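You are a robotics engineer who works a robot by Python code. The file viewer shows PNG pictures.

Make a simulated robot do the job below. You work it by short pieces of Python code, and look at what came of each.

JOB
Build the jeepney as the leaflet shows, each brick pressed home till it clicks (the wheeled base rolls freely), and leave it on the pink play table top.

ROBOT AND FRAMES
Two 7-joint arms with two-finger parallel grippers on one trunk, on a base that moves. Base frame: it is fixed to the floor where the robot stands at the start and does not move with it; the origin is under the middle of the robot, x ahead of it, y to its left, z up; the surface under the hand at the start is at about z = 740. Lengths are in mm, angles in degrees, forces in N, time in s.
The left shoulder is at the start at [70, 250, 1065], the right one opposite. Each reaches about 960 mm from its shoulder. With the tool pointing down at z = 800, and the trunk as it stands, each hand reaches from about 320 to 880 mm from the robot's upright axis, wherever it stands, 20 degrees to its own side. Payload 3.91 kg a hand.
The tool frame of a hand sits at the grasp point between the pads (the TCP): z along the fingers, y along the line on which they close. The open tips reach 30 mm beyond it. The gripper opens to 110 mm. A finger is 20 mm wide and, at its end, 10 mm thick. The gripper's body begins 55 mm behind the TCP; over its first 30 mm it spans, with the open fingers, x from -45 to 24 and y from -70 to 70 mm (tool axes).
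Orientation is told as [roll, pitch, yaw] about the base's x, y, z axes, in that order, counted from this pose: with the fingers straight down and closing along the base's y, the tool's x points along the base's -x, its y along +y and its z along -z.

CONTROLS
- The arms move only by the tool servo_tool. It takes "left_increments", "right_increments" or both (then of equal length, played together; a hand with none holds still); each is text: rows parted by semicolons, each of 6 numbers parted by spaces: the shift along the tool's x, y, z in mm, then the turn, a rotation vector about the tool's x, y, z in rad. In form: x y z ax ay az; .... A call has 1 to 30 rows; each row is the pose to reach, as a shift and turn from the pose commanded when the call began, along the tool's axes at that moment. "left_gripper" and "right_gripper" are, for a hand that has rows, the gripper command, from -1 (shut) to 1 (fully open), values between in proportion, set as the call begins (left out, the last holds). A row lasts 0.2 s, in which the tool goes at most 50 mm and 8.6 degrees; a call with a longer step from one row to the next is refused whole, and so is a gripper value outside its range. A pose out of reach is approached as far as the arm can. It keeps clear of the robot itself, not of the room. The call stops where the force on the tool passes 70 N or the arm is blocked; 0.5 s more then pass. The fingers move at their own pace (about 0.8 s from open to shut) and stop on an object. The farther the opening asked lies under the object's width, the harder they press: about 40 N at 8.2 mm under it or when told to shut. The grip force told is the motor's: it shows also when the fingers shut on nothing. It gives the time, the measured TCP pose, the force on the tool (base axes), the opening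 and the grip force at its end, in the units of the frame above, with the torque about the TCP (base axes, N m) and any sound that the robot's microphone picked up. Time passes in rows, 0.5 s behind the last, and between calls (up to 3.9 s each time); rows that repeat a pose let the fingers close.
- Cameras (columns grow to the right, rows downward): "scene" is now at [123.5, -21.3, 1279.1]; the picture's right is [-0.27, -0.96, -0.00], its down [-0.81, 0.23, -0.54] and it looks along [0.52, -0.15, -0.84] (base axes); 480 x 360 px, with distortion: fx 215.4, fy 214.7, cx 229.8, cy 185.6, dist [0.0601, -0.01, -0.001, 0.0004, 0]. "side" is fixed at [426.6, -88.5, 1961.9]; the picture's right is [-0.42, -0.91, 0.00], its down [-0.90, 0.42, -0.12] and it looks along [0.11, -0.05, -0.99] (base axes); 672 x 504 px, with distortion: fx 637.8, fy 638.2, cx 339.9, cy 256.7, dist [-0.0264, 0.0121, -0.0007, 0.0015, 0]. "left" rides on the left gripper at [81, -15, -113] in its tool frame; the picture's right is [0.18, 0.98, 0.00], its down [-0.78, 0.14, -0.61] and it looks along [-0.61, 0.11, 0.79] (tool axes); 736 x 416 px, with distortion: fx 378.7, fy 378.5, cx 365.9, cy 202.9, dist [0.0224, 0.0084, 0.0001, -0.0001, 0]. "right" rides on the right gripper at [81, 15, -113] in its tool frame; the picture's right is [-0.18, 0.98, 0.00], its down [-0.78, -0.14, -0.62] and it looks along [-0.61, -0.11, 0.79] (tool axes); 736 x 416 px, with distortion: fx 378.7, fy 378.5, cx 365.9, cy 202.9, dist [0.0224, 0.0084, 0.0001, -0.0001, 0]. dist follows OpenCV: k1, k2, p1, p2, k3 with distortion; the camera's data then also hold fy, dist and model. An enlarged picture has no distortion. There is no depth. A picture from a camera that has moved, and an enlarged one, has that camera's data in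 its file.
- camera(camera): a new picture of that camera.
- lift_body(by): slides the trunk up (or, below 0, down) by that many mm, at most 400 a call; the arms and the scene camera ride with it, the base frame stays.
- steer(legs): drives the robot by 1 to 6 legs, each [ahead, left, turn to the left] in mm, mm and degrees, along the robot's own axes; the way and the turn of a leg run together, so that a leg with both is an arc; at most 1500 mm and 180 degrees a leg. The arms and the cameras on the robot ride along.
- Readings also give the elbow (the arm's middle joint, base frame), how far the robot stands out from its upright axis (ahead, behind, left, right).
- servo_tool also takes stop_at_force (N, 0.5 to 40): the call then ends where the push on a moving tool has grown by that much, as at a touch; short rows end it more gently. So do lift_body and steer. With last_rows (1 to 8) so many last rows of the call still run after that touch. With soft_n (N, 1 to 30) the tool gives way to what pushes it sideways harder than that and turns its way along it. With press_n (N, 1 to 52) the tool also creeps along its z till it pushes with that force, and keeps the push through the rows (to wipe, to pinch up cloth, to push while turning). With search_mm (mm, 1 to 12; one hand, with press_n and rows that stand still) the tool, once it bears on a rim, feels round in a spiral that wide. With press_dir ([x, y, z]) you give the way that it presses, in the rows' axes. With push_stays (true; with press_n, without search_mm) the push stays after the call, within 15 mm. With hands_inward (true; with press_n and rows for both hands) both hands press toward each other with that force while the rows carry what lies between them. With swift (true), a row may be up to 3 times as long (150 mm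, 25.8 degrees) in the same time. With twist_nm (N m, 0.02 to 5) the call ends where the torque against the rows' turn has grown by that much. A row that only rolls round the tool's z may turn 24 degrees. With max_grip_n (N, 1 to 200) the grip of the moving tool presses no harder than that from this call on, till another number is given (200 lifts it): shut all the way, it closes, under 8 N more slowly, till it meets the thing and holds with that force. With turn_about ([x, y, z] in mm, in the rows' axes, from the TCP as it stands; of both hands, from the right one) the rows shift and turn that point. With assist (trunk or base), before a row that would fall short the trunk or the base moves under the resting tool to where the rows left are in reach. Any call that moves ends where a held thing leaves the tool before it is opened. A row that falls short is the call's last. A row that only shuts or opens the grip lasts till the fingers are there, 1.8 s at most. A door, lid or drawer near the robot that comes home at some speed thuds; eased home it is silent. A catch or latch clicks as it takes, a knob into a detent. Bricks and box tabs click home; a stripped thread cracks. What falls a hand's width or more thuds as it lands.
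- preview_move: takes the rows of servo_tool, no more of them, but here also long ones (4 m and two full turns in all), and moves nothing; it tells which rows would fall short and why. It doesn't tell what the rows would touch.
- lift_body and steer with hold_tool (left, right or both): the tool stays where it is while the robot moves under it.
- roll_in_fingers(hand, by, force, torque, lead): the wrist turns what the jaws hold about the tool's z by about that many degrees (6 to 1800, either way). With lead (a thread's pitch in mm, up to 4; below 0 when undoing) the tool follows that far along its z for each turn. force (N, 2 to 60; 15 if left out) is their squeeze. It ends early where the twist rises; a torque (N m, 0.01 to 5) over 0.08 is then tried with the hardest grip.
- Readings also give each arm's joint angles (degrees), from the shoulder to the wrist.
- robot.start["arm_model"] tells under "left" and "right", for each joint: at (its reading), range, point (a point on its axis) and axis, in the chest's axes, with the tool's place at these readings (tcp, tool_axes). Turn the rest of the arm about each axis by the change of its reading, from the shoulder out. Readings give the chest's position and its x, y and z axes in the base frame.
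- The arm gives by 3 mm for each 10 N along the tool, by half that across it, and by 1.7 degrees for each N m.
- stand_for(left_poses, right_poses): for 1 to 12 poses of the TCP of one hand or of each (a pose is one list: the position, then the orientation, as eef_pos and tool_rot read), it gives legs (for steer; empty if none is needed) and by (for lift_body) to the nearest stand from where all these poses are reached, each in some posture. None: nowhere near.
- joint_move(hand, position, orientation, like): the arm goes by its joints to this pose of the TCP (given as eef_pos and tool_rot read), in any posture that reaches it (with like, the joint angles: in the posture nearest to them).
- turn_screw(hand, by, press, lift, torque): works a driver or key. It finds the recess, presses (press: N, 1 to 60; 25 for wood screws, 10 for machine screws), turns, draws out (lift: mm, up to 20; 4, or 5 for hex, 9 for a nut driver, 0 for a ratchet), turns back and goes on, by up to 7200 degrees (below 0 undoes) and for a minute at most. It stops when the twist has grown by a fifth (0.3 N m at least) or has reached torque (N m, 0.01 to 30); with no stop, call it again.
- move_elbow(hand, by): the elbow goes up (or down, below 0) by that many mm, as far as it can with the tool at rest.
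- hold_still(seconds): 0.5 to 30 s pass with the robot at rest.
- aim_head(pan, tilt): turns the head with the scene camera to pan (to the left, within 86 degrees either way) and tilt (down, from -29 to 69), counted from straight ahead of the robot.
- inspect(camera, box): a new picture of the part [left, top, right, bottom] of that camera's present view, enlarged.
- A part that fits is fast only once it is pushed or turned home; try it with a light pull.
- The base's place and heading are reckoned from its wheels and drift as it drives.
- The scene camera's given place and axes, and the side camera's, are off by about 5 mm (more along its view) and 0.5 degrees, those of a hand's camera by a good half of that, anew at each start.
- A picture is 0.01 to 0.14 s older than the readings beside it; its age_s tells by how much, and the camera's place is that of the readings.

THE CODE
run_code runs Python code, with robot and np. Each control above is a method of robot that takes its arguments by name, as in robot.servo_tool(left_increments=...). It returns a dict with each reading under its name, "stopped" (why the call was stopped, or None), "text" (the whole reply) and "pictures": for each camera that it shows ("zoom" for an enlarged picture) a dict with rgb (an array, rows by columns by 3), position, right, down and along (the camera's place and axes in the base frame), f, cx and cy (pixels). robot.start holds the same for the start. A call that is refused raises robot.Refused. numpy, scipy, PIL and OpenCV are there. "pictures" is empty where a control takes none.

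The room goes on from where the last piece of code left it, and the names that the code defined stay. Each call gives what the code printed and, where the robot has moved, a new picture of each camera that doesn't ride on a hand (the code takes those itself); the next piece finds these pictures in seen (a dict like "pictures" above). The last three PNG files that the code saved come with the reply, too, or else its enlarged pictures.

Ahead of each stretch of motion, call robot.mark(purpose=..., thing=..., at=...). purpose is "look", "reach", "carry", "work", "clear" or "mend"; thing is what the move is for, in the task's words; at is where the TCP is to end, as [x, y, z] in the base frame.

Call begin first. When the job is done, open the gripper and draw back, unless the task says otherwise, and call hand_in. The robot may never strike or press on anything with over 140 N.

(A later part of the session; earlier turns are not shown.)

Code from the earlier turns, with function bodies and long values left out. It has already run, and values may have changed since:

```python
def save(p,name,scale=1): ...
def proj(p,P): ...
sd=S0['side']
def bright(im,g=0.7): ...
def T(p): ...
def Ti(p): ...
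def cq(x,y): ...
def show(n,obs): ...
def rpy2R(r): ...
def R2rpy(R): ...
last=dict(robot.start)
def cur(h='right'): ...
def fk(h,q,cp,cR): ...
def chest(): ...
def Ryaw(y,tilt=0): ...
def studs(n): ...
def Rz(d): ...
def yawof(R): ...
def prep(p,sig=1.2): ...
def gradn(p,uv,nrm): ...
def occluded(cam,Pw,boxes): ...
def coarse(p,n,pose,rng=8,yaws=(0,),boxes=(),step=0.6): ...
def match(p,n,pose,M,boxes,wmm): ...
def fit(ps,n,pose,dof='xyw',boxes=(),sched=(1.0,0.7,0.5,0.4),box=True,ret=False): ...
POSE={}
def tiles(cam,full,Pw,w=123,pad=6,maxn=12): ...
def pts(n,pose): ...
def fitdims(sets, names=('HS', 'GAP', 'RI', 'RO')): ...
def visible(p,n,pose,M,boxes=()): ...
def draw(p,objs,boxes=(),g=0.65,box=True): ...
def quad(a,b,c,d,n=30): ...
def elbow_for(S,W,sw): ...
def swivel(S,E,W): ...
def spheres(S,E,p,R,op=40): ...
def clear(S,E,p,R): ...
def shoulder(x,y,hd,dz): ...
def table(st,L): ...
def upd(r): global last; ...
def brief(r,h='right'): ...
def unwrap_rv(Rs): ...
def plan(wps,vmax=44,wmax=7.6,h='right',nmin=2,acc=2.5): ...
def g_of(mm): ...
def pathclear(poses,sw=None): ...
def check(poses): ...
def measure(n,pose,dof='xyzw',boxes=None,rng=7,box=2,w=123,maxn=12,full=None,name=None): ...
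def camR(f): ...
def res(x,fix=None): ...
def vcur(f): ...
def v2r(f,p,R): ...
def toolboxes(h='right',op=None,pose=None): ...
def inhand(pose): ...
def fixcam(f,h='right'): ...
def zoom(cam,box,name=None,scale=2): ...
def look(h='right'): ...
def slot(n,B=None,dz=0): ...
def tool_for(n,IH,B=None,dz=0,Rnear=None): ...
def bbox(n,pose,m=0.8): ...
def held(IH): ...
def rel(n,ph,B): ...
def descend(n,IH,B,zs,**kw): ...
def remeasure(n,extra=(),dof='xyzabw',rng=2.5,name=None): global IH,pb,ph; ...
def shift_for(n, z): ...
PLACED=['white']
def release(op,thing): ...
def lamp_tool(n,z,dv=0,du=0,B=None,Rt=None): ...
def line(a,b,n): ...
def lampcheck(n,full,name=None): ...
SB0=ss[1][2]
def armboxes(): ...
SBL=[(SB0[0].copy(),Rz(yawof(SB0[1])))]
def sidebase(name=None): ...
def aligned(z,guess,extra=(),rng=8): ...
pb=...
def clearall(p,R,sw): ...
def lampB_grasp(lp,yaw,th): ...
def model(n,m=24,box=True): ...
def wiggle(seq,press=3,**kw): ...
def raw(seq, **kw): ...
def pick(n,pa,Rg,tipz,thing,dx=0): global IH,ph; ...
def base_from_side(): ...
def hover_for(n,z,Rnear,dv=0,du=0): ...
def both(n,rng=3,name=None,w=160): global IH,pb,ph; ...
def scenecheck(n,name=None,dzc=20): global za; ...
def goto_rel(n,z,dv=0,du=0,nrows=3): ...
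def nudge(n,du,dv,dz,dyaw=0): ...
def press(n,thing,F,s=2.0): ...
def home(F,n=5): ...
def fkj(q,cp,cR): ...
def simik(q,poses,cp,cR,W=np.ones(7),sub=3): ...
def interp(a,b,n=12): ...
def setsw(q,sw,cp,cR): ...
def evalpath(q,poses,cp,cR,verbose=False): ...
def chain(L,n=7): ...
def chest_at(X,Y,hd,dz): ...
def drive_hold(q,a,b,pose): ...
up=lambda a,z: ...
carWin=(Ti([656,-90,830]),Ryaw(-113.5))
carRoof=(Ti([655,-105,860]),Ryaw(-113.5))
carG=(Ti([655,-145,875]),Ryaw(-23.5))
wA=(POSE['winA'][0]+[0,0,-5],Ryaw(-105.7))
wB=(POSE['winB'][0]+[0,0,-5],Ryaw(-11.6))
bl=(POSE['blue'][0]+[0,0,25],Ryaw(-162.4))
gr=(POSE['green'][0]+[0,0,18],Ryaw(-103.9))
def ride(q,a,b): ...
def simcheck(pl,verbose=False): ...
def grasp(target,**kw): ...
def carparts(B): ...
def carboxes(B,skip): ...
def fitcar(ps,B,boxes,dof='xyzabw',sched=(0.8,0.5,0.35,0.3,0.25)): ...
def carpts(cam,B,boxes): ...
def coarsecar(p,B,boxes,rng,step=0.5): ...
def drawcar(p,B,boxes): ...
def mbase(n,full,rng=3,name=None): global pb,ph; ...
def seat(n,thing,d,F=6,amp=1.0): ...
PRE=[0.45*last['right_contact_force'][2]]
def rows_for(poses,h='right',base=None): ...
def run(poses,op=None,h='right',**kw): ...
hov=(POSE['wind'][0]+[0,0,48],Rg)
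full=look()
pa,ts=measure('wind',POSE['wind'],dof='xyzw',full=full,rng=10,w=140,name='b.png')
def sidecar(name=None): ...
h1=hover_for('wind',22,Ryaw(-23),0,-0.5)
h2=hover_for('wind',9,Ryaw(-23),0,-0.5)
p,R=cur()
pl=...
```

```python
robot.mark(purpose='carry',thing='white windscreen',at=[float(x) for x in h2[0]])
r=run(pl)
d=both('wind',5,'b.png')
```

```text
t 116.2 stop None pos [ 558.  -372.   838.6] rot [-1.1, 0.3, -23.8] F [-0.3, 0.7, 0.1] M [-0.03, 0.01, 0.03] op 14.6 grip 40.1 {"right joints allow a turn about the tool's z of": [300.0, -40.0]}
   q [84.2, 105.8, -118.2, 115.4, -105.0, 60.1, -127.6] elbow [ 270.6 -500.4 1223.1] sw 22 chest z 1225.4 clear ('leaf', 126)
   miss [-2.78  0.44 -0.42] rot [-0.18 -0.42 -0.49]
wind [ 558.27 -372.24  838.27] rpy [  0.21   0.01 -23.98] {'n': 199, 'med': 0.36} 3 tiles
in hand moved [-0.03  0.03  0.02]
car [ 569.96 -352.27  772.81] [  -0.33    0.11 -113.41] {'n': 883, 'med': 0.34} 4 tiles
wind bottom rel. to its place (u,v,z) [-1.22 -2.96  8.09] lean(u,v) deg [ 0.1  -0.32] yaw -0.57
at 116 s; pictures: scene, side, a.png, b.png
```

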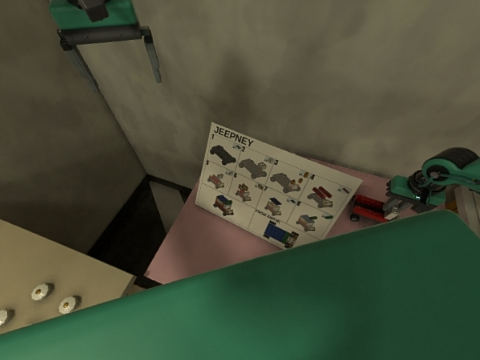

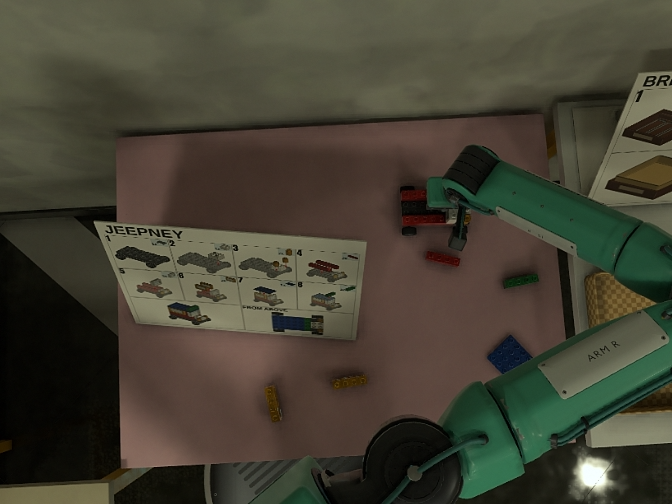

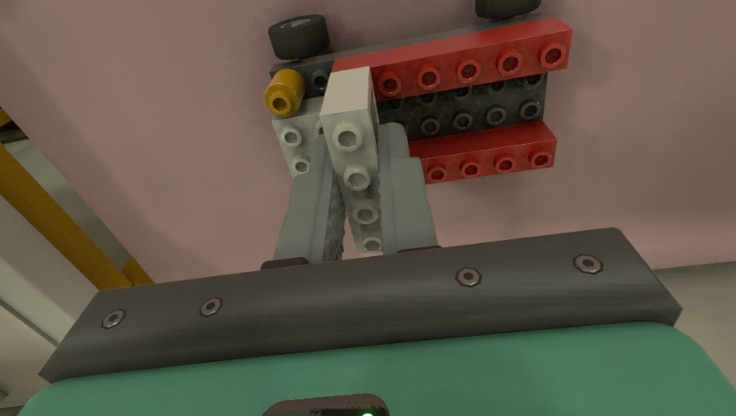

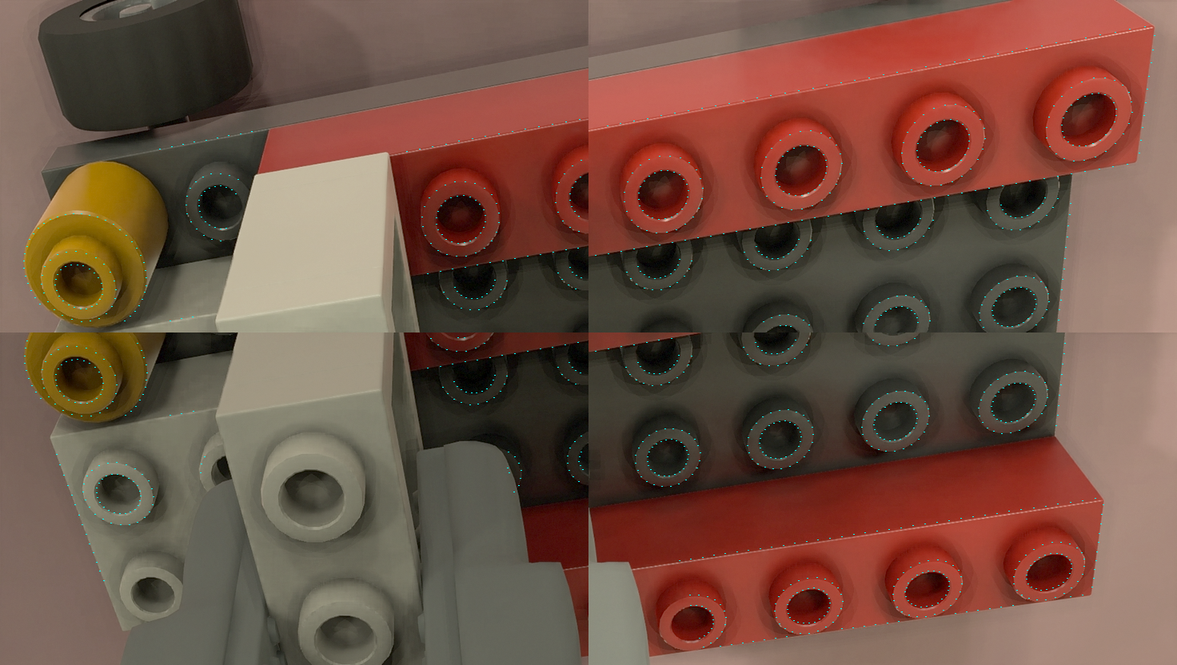

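```python
d=goto_rel('wind',5.3,0,-0.1)
```

```text
t 117.1 stop None pos [ 560.3 -374.3  836.8] rot [-1.3, 0.9, -22.8] F [-0.2, -0.5, -0.1] M [-0.01, 0.0, 0.02] op 14.6 grip 39.9 {"right joints allow a turn about the tool's z of": [300.0, -40.0]}
   q [83.9, 105.1, -118.2, 114.5, -104.3, 60.1, -129.0] elbow [ 278.9 -497.4 1224.2] sw 23 chest z 1225.4 clear ('leaf', 128)
   miss [-0.19 -0.09  1.  ] rot [0.02 0.29 0.43]
car [ 570.16 -353.2   773.81] [  -0.35    0.08 -113.44] {'n': 860, 'med': 0.38} 4 tiles
wind bottom rel. to its place (u,v,z) [-0.64 -0.87  5.28] lean(u,v) deg [-0.08  0.26] yaw 0.46
at 117 s; pictures: scene, side, a.png
```

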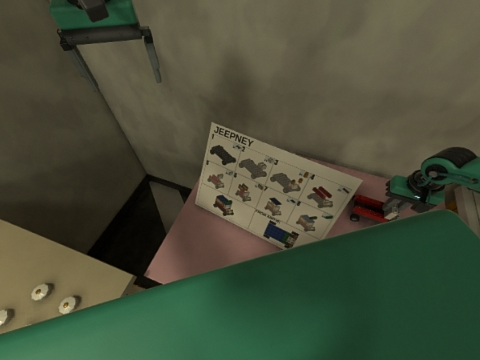

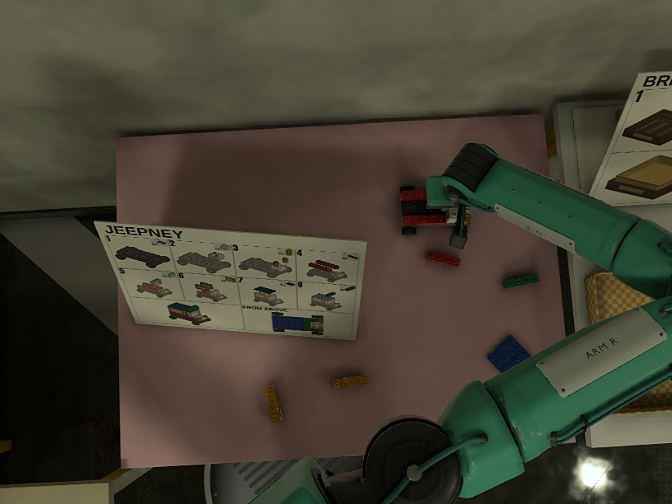

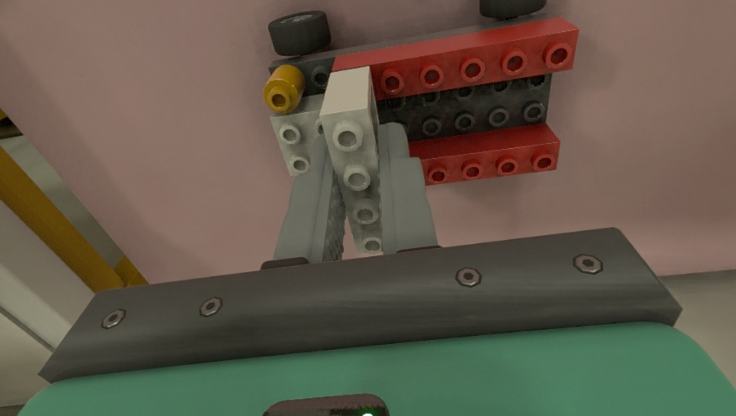

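```python
d=nudge('wind',0.55,0.7,-0.2,-0.25)
```

```text
t 117.6 stop None pos [ 561.  -374.9  836.4] rot [-1.3, 1.1, -23.3] F [0.3, 0.3, 0.0] M [-0.01, -0.01, -0.02] op 14.6 grip 40.2 {"right joints allow a turn about the tool's z of": [300.0, -40.0]}
   q [84.0, 105.1, -118.0, 114.2, -103.9, 60.2, -128.9] elbow [ 278.9 -497.4 1224.2] sw 23 chest z 1225.4 clear ('leaf', 129)
car [ 569.61 -352.12  772.8 ] [  -0.44    0.06 -113.44] {'n': 832, 'med': 0.4} 4 tiles
wind bottom rel. to its place (u,v,z) [0.41 0.76 5.91] lean(u,v) deg [-0.05  0.37] yaw -0.04
at 118 s; pictures: scene, side, a.png
```

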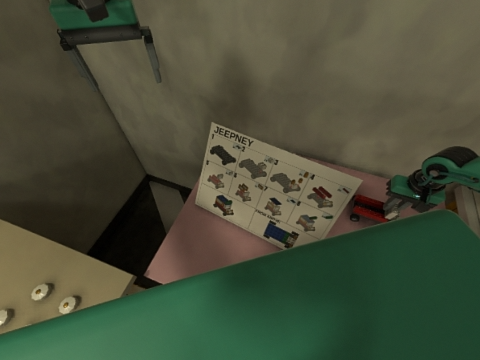

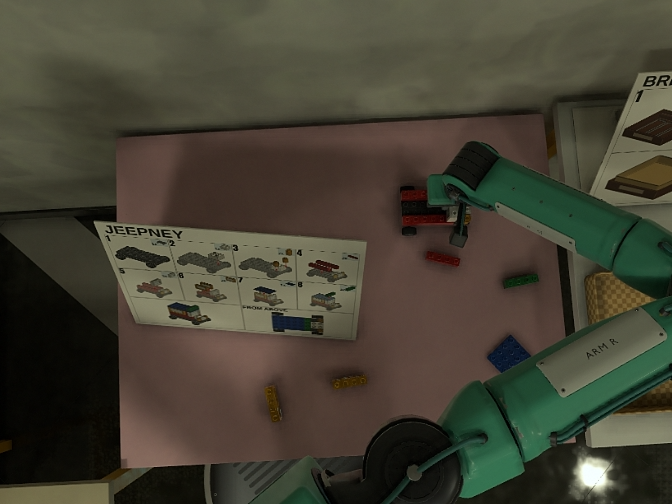

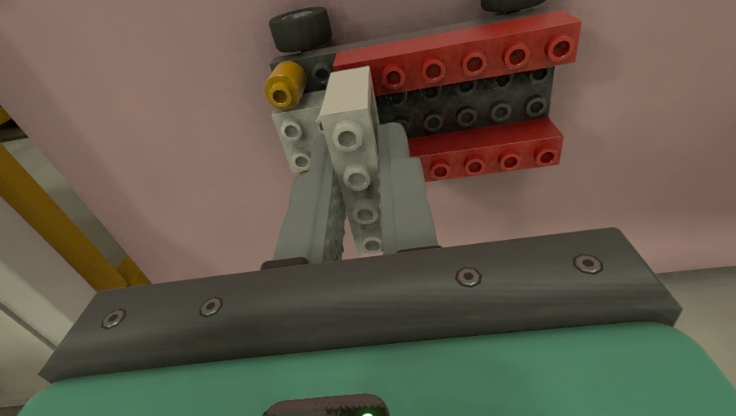

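```python
def seat(n,thing,d,F=6,amp=1.0,du=0):
    robot.mark(purpose='work',thing=thing,at=[float(x) for x in shift_for(n,0)[0]])
    c=-d[1]; s=1 if c>=0 else -1
    r=wiggle([(du,0.5*c),(du,c),(du,c+s*amp),(du,c),(du,c-s*amp),(du,c),(du,c)],F,push_stays=True)
    return both(n)
d=seat('wind','white windscreen',[0,0.4],5,1.1,-0.2)
```

```text
t 119.4 stop None pos [ 561.1 -374.9  832.4] rot [-1.2, 0.8, -23.2] F [-0.7, -0.6, 3.1] M [0.03, -0.01, -0.01] op 14.6 grip 39.7 {'right_still pressing with': 5, "right joints allow a turn about the tool's z of": [300.0, -40.0]}
   q [83.6, 104.7, -118.4, 114.0, -104.3, 59.3, -128.6] elbow [ 278.5 -496.8 1225.8] sw 24 chest z 1225.4 clear ('leaf', 129)
wind [ 561.42 -375.19  831.99] rpy [  0.09   0.36 -23.37] {'n': 177, 'med': 0.39} 3 tiles
in hand moved [-0.07 -0.02  0.07]
car [ 570.17 -352.69  772.36] [  -0.35    0.11 -113.37] {'n': 805, 'med': 0.38} 4 tiles
wind bottom rel. to its place (u,v,z) [0.02 0.51 2.28] lean(u,v) deg [-0.02  0.01] yaw -0.01
at 120 s; pictures: scene, side, a.png
```

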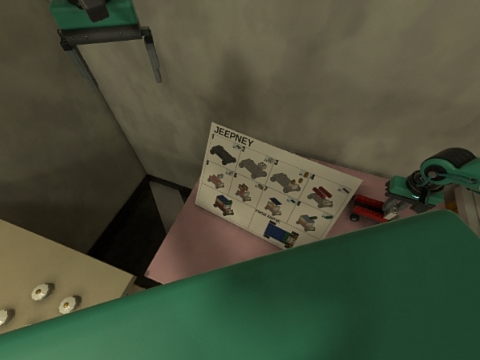

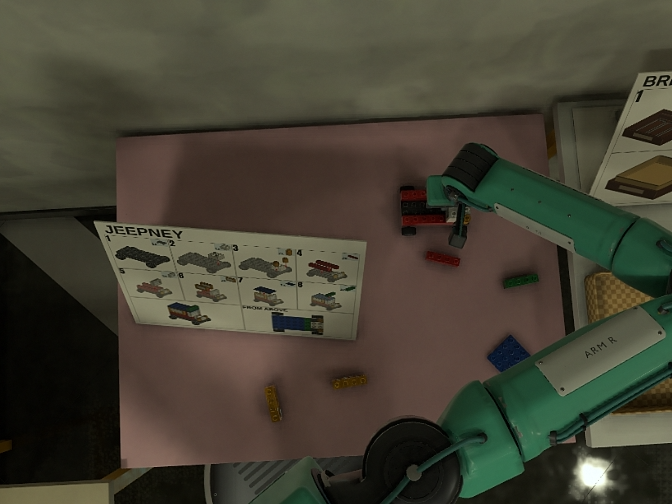

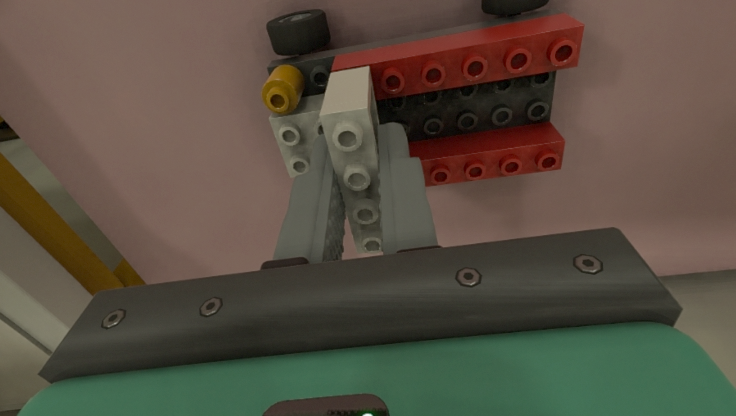

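```python
r=home(22); d=both('wind')
```

```text
t 120.7 stop None pos [ 560.9 -372.7  830.9] rot [-1.1, 0.3, -23.3] F [-2.8, 1.1, 20.9] M [-0.06, -0.15, -0.03] op 14.6 grip 39.9 {'left_mean force': [-0.22, 0.01, -0.03], 'right_mean force': [-1.3, 0.9, 14.57], "right joints allow a turn about the tool's z of": [300.0, -40.0], 'heard': 'click'}
   q [83.2, 104.3, -118.7, 113.8, -104.8, 58.2, -128.2] elbow [ 281.6 -501.8 1223.6] sw 24 chest z 1224.9 clear ('leaf', 126)
wind [ 561.23 -373.    830.48] rpy [  0.2   -0.24 -23.45] {'n': 201, 'med': 0.41} 3 tiles
in hand moved [-0.01 -0.01  0.01]
car [ 570.37 -350.58  773.45] [  -0.41    0.11 -113.43] {'n': 1186, 'med': 0.37} 6 tiles
wind bottom rel. to its place (u,v,z) [ 0.03  0.55 -0.32] lean(u,v) deg [ 0.09 -0.65] yaw -0.01
at 121 s; pictures: scene, side, a.png
```

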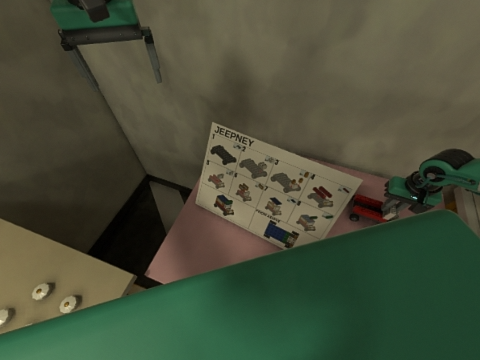

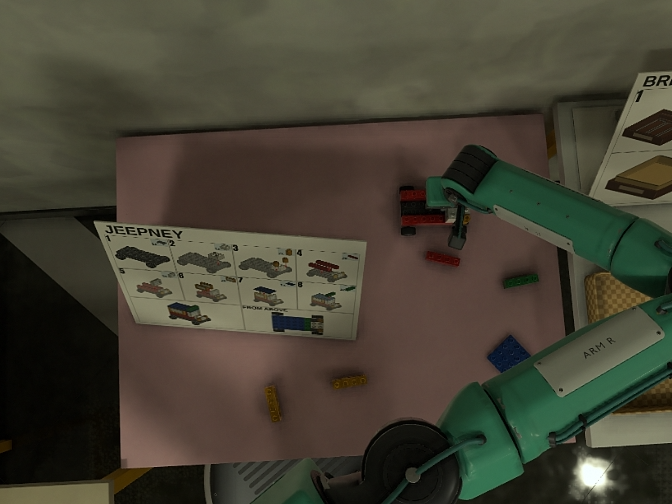

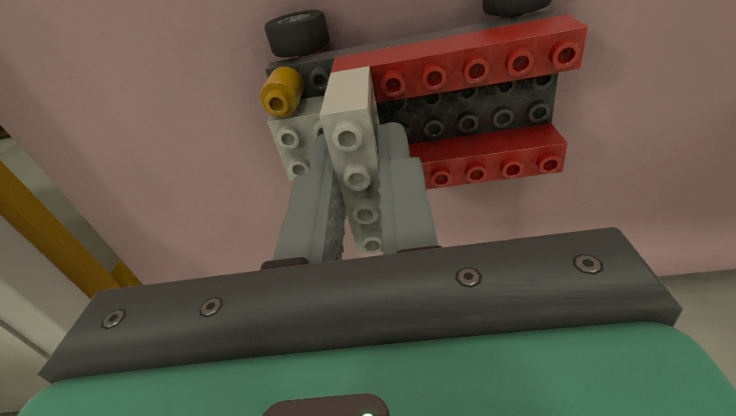

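```python
PLACED.append('wind'); PRE[0]=0.45*last['right_contact_force'][2]
release(32,'white windscreen')
def audit(cam='right',w=123,parts=None):
    full=look(); B=POSE['base']; bx=toolboxes()
    mbase(None,full); B=pb
    ts=tiles('right',full,carpts(full,B,bx)[0],w=w,maxn=20); out={}
    for k,q in carparts(B):
        if parts and k not in parts: continue
        try:
            dof='xy' if k.startswith('lamp') else 'xyzabw'
            q1,info=fit(ts,k,q,dof,bx+carboxes(B,k),sched=(0.8,0.5,0.35,0.3),box=True)
            up=B[1].T@q1[1][:,2]; print('  %-6s'%k,B[1].T@(q1[0]-q[0]),'lean',np.degrees(up[:2]),'yaw %.2f'%yawof(q[1].T@q1[1]),info)
        except Exception as e: print('  ',k,'not seen')
    return ts
ts=audit(); save(bright(look()),'a.png')
```

```text
op 31.7 F [0.7, -0.7, 0.2] None
car [ 570.77 -351.82  773.25] [  -0.17    0.09 -113.24] {'n': 1115, 'med': 0.54} 6 tiles
  base   [ 0.01 -0.07  0.  ] lean [-0.31 -0.11] yaw -0.05 {'n': 431, 'med': 0.43}
  white  [ 0.12  0.22 -0.26] lean [ 0.85 -0.32] yaw 0.46 {'n': 70, 'med': 0.35}
   lampA not seen
  lampB  [-0.14 -0.21 -0.  ] lean [0. 0.] yaw 0.00 {'n': 220, 'med': 0.57}
  red6A  [ 0.01 -0.05  0.18] lean [-0.19  0.87] yaw -0.16 {'n': 296, 'med': 0.31}
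  red6B  [-0.01  0.04 -0.05] lean [-0.22  0.47] yaw -0.02 {'n': 460, 'med': 0.34}
  wind   [ 0.11  0.49 -0.6 ] lean [-0.32 -0.7 ] yaw 0.09 {'n': 310, 'med': 0.43}
at 122 s; pictures: scene, side, a.png
```

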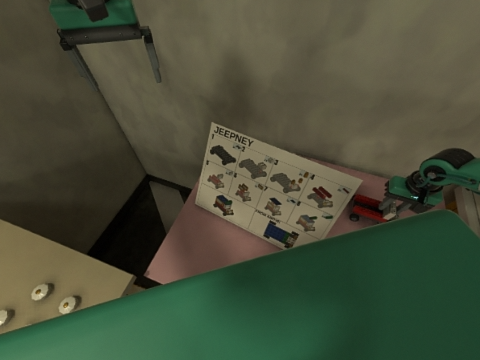

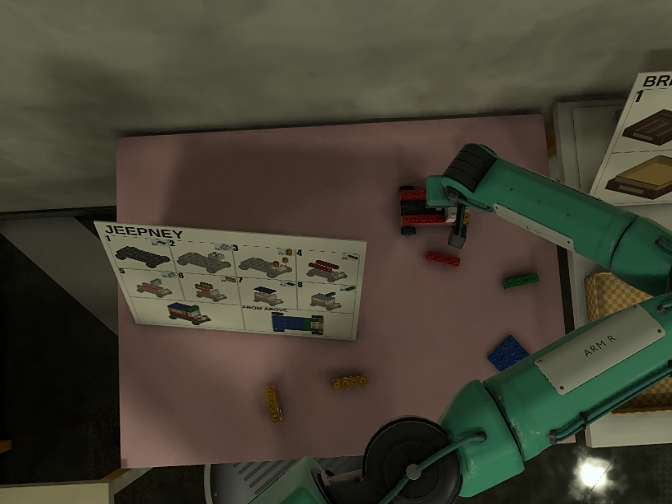

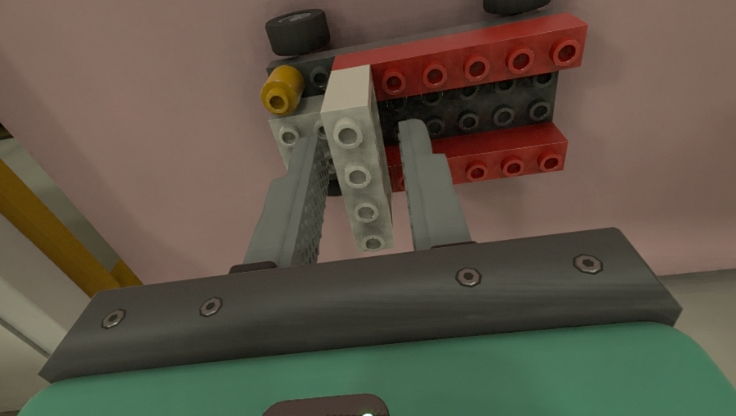

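```python
zz=zoom('right',[290,35,413,105]); save(bright(zz),'a.png',2)
qn=np.array(last['right_joint angles']); ST2=(67.6,162.8,15.2,160); c2=chest_at(*ST2)
A0=(cur()[0]+[0,0,55],cur()[1]); q1,e=evalpath(qn,chain([cur(),A0],3),*c2)
def rest(q,c,P1,wBp):
    E=[]
    for L in ([P1,(Ti([420,-150,890]),Ryaw(-70)),(Ti([350,-20,860]),Ryaw(-100)),up(wA,50),wA],[wA,up(wA,50),(Ti([400,-130,890]),Ryaw(-110)),(Ti([560,-150,890]),Ryaw(-113)),up(carWin,60),carWin],
              [carWin,up(carWin,70),(Ti([520,-150,890]),Ryaw(-105)),(Ti([370,-40,890]),Ryaw((R2y(wBp)-113)/2)),up(wBp,60),wBp],[wBp,up(wBp,60),(Ti([370,-40,890]),Ryaw((R2y(wBp)-113)/2)),(Ti([520,-150,890]),Ryaw(-105)),up(carWin,60),carWin],[carWin,up(carWin,70),up(bl,60),bl],[bl,up(bl,60),up(carRoof,40),carRoof],[carRoof,up(carRoof,40),up(gr,60),gr],[gr,up(gr,80),up(carG,40),carG]):
        q,e=evalpath(q,chain(L,5),*c); E.append('%s%d/%d/%d'%(e[0][0][:3],e[0][1],e[1],e[2]))
    return ' '.join(E)
R2y=lambda a: unwrap_rv([a[1]])[0][2]
for st in [(0,0,0,160),(0,100,0,160),(-20,100,10,160),(-30,160,15,160),(-40,160,0,160)]:
    c,w,P1=ride(q1,ST2,st); print(st,'ride',w,T(P1[0]).round())
    for sw in(None,10,-5):
        q=q1 if sw is None else setsw(q1,sw,*c); print('   ',sw,rest(q,c,P1,wB))
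    q,c=drive_hold(q1,ST2,st,A0); print('    hold',rest(q,c,A0,wB))
```

```text
(0, 0, 0, 160) ride ('basket', -4) [ 493. -447.  886.]
    None bas0/4/-4 lea45/2/12 lea46/4/2 lea46/4/12 nbt38/2/34 nbt46/2/11 nbt45/22/26 nbt56/21/12
    10 bas0/4/5 lea45/2/20 lea46/4/12 lea46/4/21 nbt38/2/37 nbt46/2/20 nbt45/17/29 nbt56/18/20
    -5 bas0/-19/16 lea45/2/32 lea46/4/25 lea46/4/33 nbt38/-7/43 nbt46/-8/33 nbt45/-5/38 nbt56/-5/33
    hold lea42/4/-6 lea45/2/10 lea46/4/0 lea46/4/10 nbt38/2/34 nbt46/2/9 nbt45/22/25 nbt56/21/11
(0, 100, 0, 160) ride ('basket', 9) [ 493. -347.  886.]
    None lea42/-1/4 lea45/0/17 lea46/-2/3 lea46/-2/18 nbt38/7/43 nbt46/7/16 nbt45/26/31 nbt56/26/15
    10 lea42/-1/12 lea45/0/25 lea46/-2/14 lea46/-2/26 nbt38/-4/34 nbt46/-1/23 nbt45/8/31 nbt56/10/22
    -5 bas19/-76/-55 bas18/-76/-33 bas42/-104/-50 bas42/-104/-32 nbt38/-56/-12 nbt46/-57/-29 nbt45/-57/6 nbt56/-20/38
    hold lea42/-1/2 lea45/0/16 lea46/-2/1 lea46/-2/16 nbt38/7/44 nbt46/7/14 nbt45/27/31 nbt56/26/14
(-20, 100, 10, 160) ride ('nbtab', 92) [ 543. -254.  886.]
    None lea42/-4/16 lea45/-2/22 lea46/-5/10 lea46/-5/23 nbt38/1/35 nbt46/3/19 nbt45/15/32 nbt56/17/17
    10 lea42/-4/25 lea45/-2/29 lea46/-5/22 lea46/-5/31 nbt38/-1/13 nbt46/1/26 nbt45/0/13 nbt56/3/19
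    -5 bas31/-59/-54 bas32/-59/-26 lea46/-93/-50 lea46/-93/-20 nbt38/-44/-9 nbt46/-47/-12 nbt45/-46/-1 nbt56/-4/22
    hold lea42/-4/14 lea45/-2/21 lea46/-5/7 lea46/-5/21 nbt38/2/38 nbt46/5/18 nbt45/18/34 nbt56/21/17
(-30, 160, 15, 160) ride ('leaf', 98) [ 562. -144.  886.]
    None lea42/-13/39 lea45/-12/23 lea46/-6/21 lea46/-6/23 nbt38/-4/13 nbt46/-4/16 nbt45/10/15 nbt56/13/15
    10 lea42/-50/-24 lea45/-49/23 lea46/-12/31 lea46/-13/23 nbt38/-8/5 nbt46/-8/14 nbt45/4/6 nbt56/13/12
    -5 lea42/-35/-50 lea45/-35/-24 lea46/-78/-51 lea46/-78/-14 nbt38/-20/-16 nbt46/-19/-13 nbt45/-11/-12 nbt56/4/3
    hold lea42/-9/38 lea45/-9/23 lea46/-6/19 lea46/-6/23 nbt38/-2/16 nbt46/-2/17 nbt45/11/18 nbt56/14/15
(-40, 160, 0, 160) ride ('basket', 67) [ 453. -287.  886.]
    None lea42/2/14 lea45/5/20 lea46/2/7 lea46/2/20 nbt38/13/37 nbt46/15/18 nbt45/24/32 nbt56/25/17
    10 lea42/2/22 lea45/5/28 lea46/2/18 lea46/2/29 nbt38/0/23 nbt46/3/27 nbt45/4/31 nbt56/6/25
    -5 lea42/-67/-41 lea45/-67/-27 lea46/-97/-45 lea46/-96/-26 nbt38/-58/-5 nbt46/-59/-23 nbt45/-65/36 nbt56/-67/40
    hold lea42/2/13 lea45/5/19 lea46/2/6 lea46/2/19 nbt38/15/39 nbt46/16/17 nbt45/26/32 nbt56/28/16
at 122 s; pictures: a.png
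```

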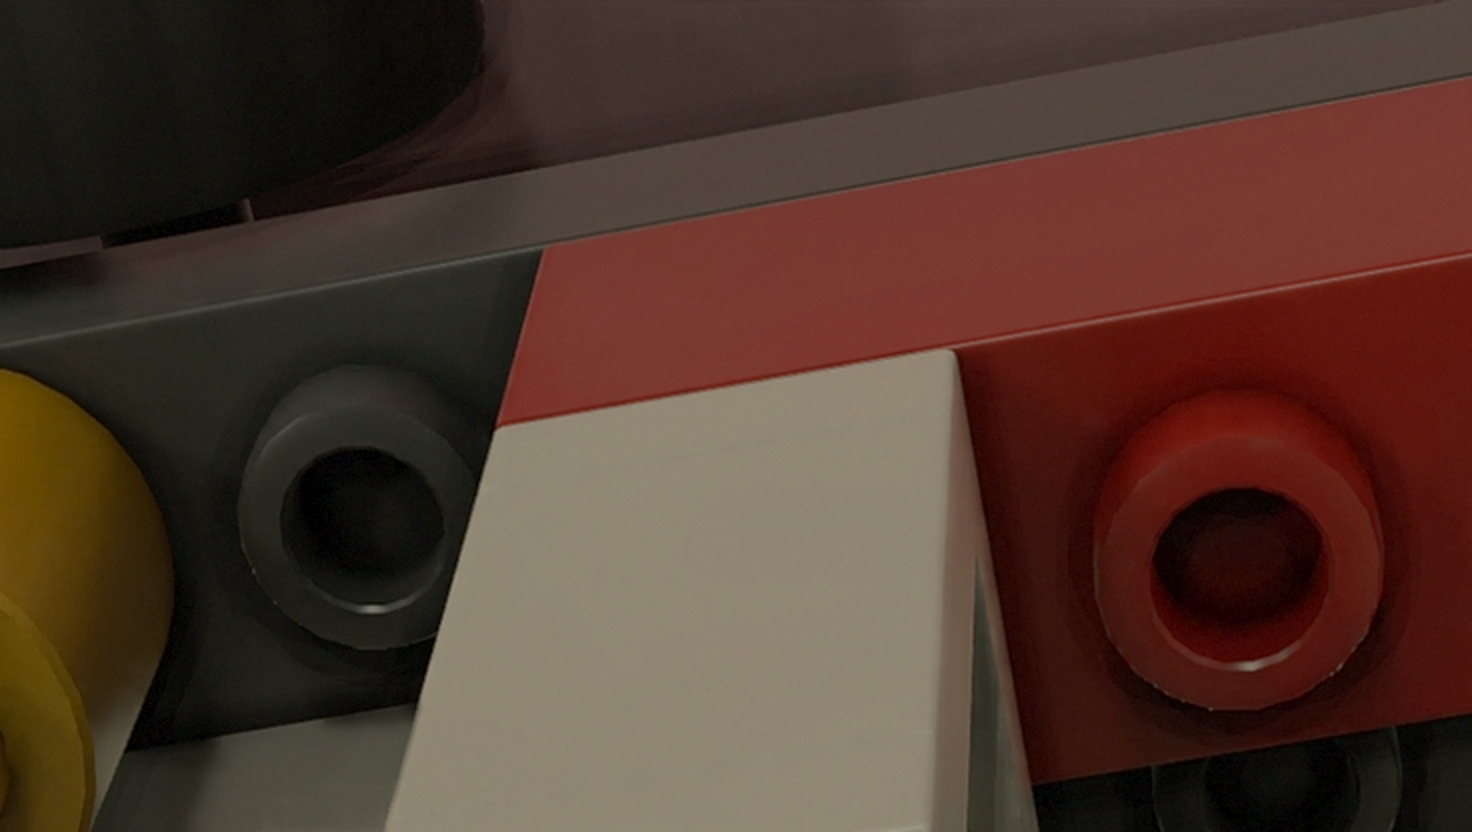

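```python
p,R=cur(); A0=(p+[-4,2,58],R); pl=plan([(p+[0,0,40],R),A0],vmax=24)
robot.mark(purpose='clear',thing='white windscreen',at=[float(x) for x in A0[0]])
r=run(pl,op=38)
robot.mark(purpose='reach',thing='yellow side window',at=[float(x) for x in wA[0]+[0,0,55]])
r=upd(robot.steer(legs=[[-142.0,-104.0,-15.0]],hold_tool='right')); brief(r); print(last['robot x, y, heading'])
z=sidecar()
full=look(); save(bright(full),'a.png'); B0=POSE['base'][0].copy(); mbase(None,full,rng=8,name='b.png'); print('shift',pb[0]-B0,'vs side',pb[0]-SBL[-1][0])
```

```text
t 123.9 stop None pos [ 556.6 -372.9  891. ] rot [-1.2, 0.5, -23.2] F [0.0, 0.1, 0.1] M [-0.01, 0.02, -0.01] op 37.6 grip 0.0 {"right joints allow a turn about the tool's z of": [300.0, -40.0]}
   q [84.4, 110.1, -109.8, 119.1, -101.5, 68.3, -130.7] elbow [ 241.7 -496.  1232.5] sw 17 chest z 1223.6 clear ('leaf', 118)
   miss [-1.1 -0.5  1.7] rot [0. 0. 0.]
t 127.9 stop None pos [ 559.6 -375.6  888.7] rot [-1.4, 1.0, -23.7] F [0.1, 0.6, -0.2] M [-0.05, 0.05, -0.02] op 37.6 grip 0.1 {}
   q [87.4, 60.4, -107.6, 101.1, -95.3, 72.4, -114.7] elbow [ 288.7 -586.8 1208.8] sw 14 chest z 1222.2 clear ('leaf', 122)
[4.2, 4.3, -0.1]
side: car moved (u,v) [-1.49  0.9 ] yaw 0.25 total [7.32 4.95] {'n': 459, 'med': 0.28}
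car [ 569.86 -352.65  770.76] [  -0.32    0.2  -113.42] {'n': 1627, 'med': 0.38} 4 tiles
shift [-0.91 -0.83 -2.5 ] vs side [-1.21  0.24 -0.35]
at 128 s; pictures: scene, side, a.png, b.png
```

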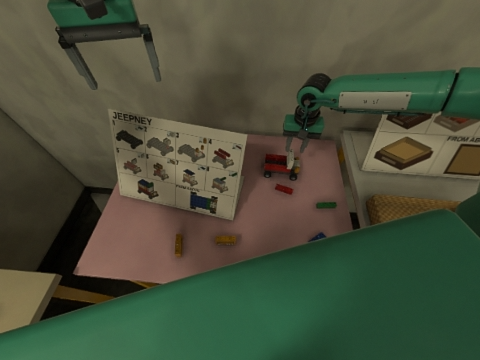

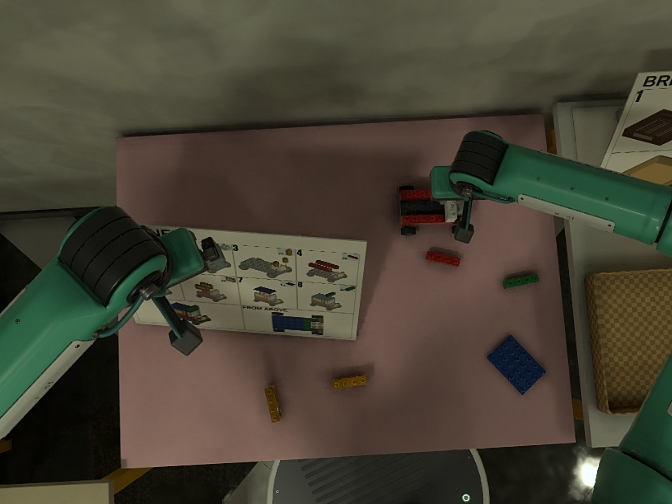

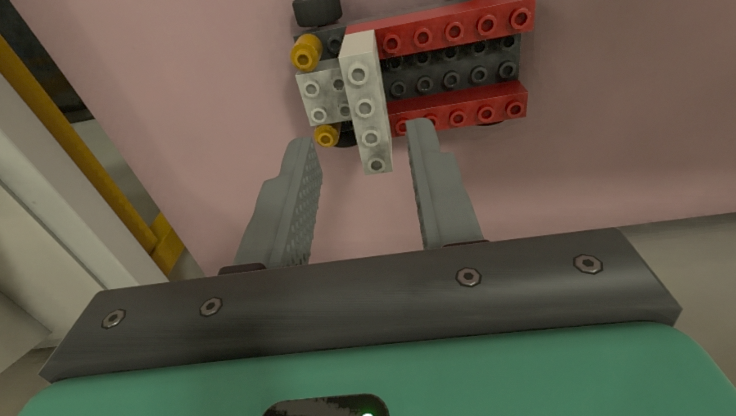

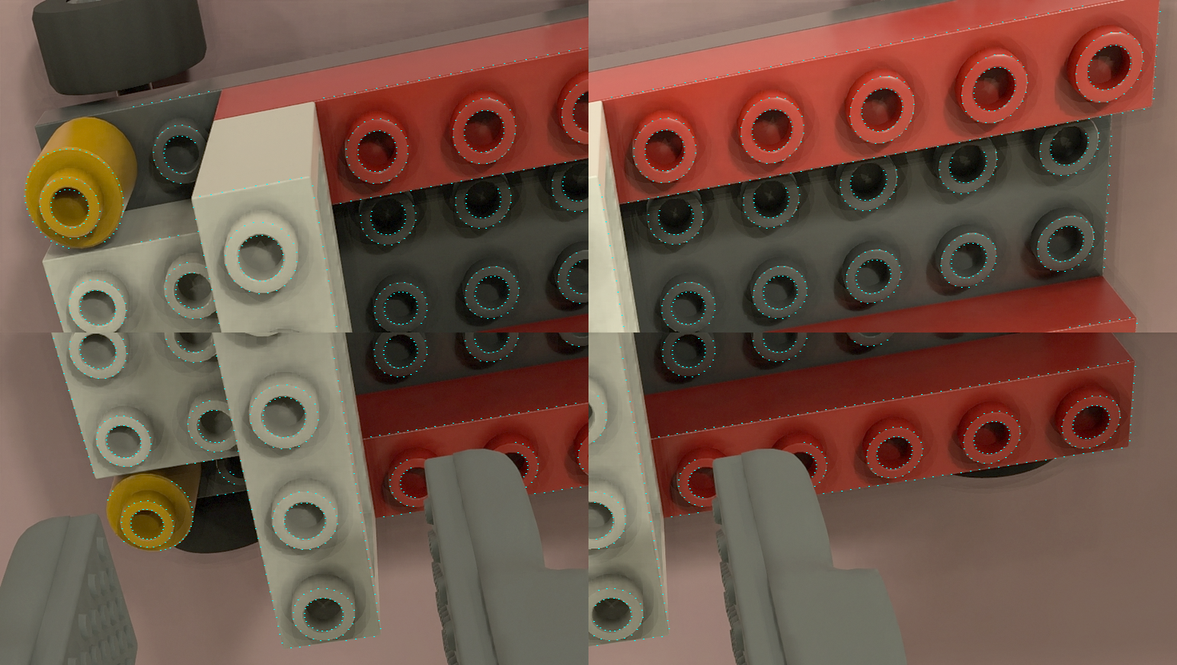

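```python
ts=audit()
Rg=Ryaw(-105.6); hov=(POSE['winA'][0]+[-0.5,1.5,48],Rg); p,R=cur()
pl=plan([(Ti([480,-135,870]),Ryaw(-55)),(Ti([365,-30,845]),Ryaw(-95)),hov],vmax=42); simcheck(pl,True)
```

```text
car [ 569.87 -352.66  770.74] [  -0.31    0.2  -113.43] {'n': 1598, 'med': 0.39} 4 tiles
  base   [-0.02 -0.07  0.02] lean [-0.38  0.11] yaw -0.05 {'n': 641, 'med': 0.34}
  white  [ 0.01  0.09 -0.08] lean [ 0.23 -0.06] yaw 0.22 {'n': 209, 'med': 0.21}
  lampA  [-0.02  0.09  0.  ] lean [0. 0.] yaw 0.00 {'n': 167, 'med': 0.32}
  lampB  [-0.14 -0.22 -0.  ] lean [0. 0.] yaw 0.00 {'n': 360, 'med': 0.4}
  red6A  [-0.    0.    0.13] lean [-0.35  0.71] yaw -0.15 {'n': 513, 'med': 0.29}
  red6B  [-0.05  0.09 -0.18] lean [0.03 0.09] yaw 0.07 {'n': 450, 'med': 0.3}
  wind   [ 0.01  0.08 -0.19] lean [-0.22 -0.33] yaw -0.04 {'n': 545, 'med': 0.24}
[ 647.45 -142.44  887.74] elbow [ 484.27 -445.17 1201.87] sw 13 ('leaf', 118) [  87.   61. -108.  103.  -96.   72. -112.]
[ 620.27 -145.37  885.44] elbow [ 474.56 -457.51 1201.24] sw 12 ('leaf', 110) [  87.   64. -108.  108.  -98.   72. -105.]
[ 581.31 -147.8   881.96] elbow [ 462.04 -472.01 1199.55] sw 12 ('leaf', 105) [  86.   66. -109.  115. -101.   71.  -94.]
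[ 542.32 -147.44  878.11] elbow [ 452.5  -482.04 1196.71] sw 12 ('leaf', 104) [  85.   68. -110.  122. -105.   71.  -82.]
[ 505.81 -142.99  873.86] elbow [ 448.68 -485.6  1192.34] sw 12 ('leaf', 105) [  83.   69. -110.  127. -109.   71.  -70.]
[ 477.46 -133.84  869.56] elbow [ 452.47 -481.09 1186.4 ] sw 12 ('leaf', 101) [  82.   68. -111.  131. -112.   71.  -57.]
[ 454.02 -122.08  865.61] elbow [ 460.51 -471.48 1178.86] sw 11 ('leaf', 97) [  80.   66. -111.  133. -115.   72.  -45.]
[ 432.08 -108.79  861.95] elbow [ 470.64 -458.16 1169.31] sw 10 ('leaf', 94) [  78.   63. -110.  136. -117.   73.  -33.]
[411.37 -93.12 858.22] elbow [ 482.64 -440.11 1157.07] sw 8 ('leaf', 92) [  75.   60. -110.  137. -120.   74.  -20.]
[391.87 -73.82 854.02] elbow [ 496.01 -415.89 1141.45] sw 6 ('leaf', 88) [  73.   56. -109.  138. -121.   76.   -8.]
[373.81 -48.33 848.75] elbow [ 509.95 -382.91 1121.69] sw 3 ('leaf', 84) [  71.   50. -107.  138. -123.   79.    4.]
[359.19 -13.52 841.59] elbow [ 522.34 -339.44 1098.88] sw -1 ('leaf', 75) [  68.   43. -106.  135. -123.   81.   15.]
[349.92  23.73 833.77] elbow [ 529.01 -295.97 1079.38] sw -5 ('leaf', 65) [  66.   36. -104.  132. -123.   83.   22.]
[345.5   50.23 828.25] elbow [ 530.6  -267.01 1067.96] sw -7 ('leaf', 65) [  65.   32. -103.  129. -123.   84.   26.]
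[344.05  61.66 825.9 ] elbow [ 530.64 -255.02 1063.6 ] sw -8 ('leaf', 67) [  65.   30. -103.  127. -123.   84.   27.]
15 rows; sim (('leaf', 65), 6, -8) [  65.   30. -103.  127. -123.   84.   27.] every row is in reach
at 128 s; pictures: scene, side, 683_zoom.png, 684_zoom.png, 685_zoom.png
```

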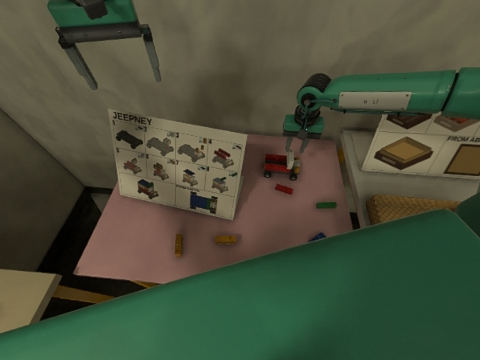

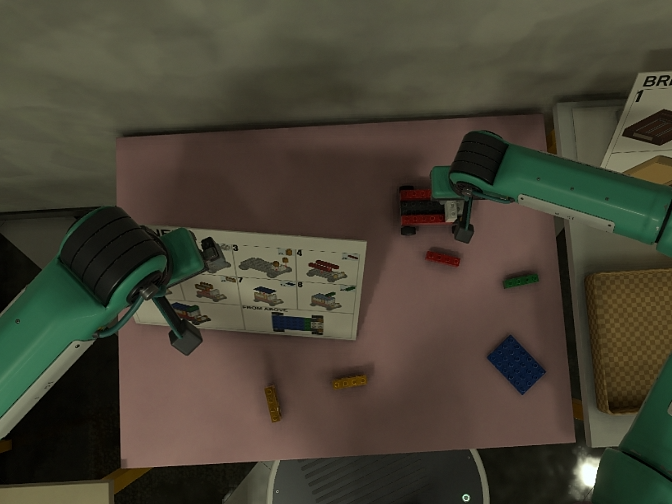

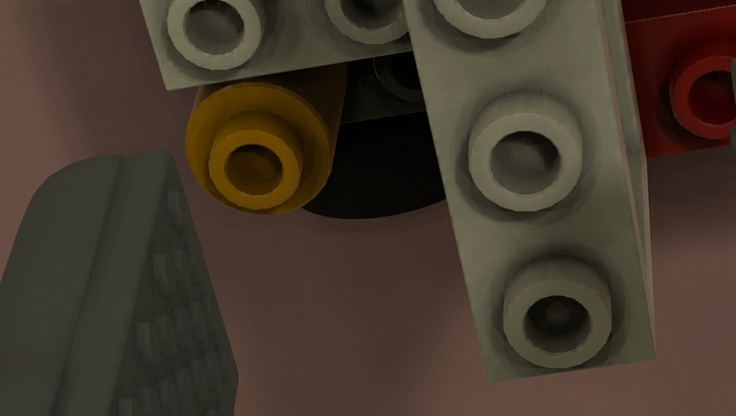

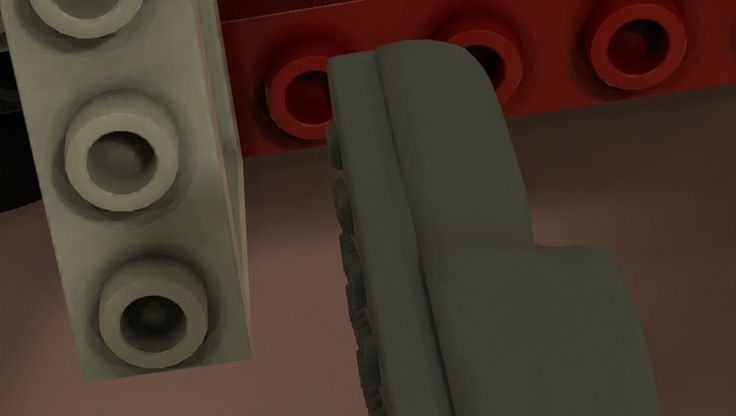

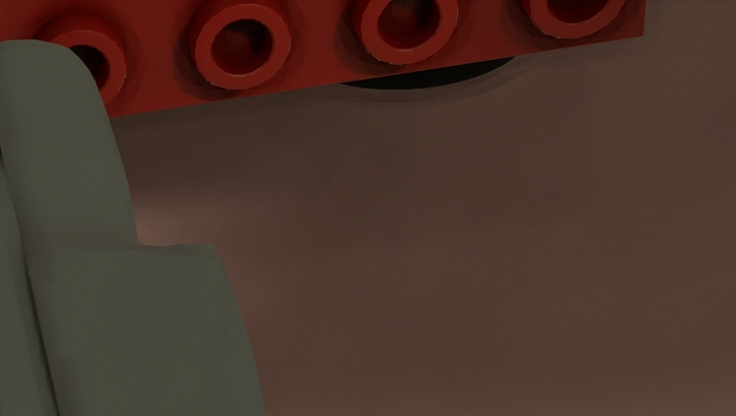

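```python
robot.mark(purpose='reach',thing='yellow side window',at=[float(x) for x in hov[0]])
r=run(pl,op=38)
full=look(); save(bright(full),'a.png')
pa,ts=measure('winA',POSE['winA'],dof='xyzw',full=full,rng=8,w=140,name='b.png'); print(pa[0]-POSE['winA'][0])
```

```text
t 131.9 stop None pos [343.  -70.5 827.3] rot [0.0, -0.2, -105.3] F [0.1, -0.4, -0.5] M [0.04, 0.01, -0.01] op 37.6 grip 0.0 {"right joints allow a turn about the tool's z of": [170.0, -220.0]}
   q [64.3, 30.5, -102.2, 127.3, -123.1, 84.8, 26.2] elbow [ 392.2 -433.6 1066. ] sw -8 chest z 1220.8 clear ('leaf', 67)
   miss [0.66 0.01 1.4 ] rot [-0.19  0.05  0.3 ]
winA [343.71 -67.65 778.48] rpy [   0.      0.   -105.58] {'n': 312, 'med': 0.37} 3 tiles
[0.87 4.36 0.58]
at 132 s; pictures: scene, side, a.png, b.png
```

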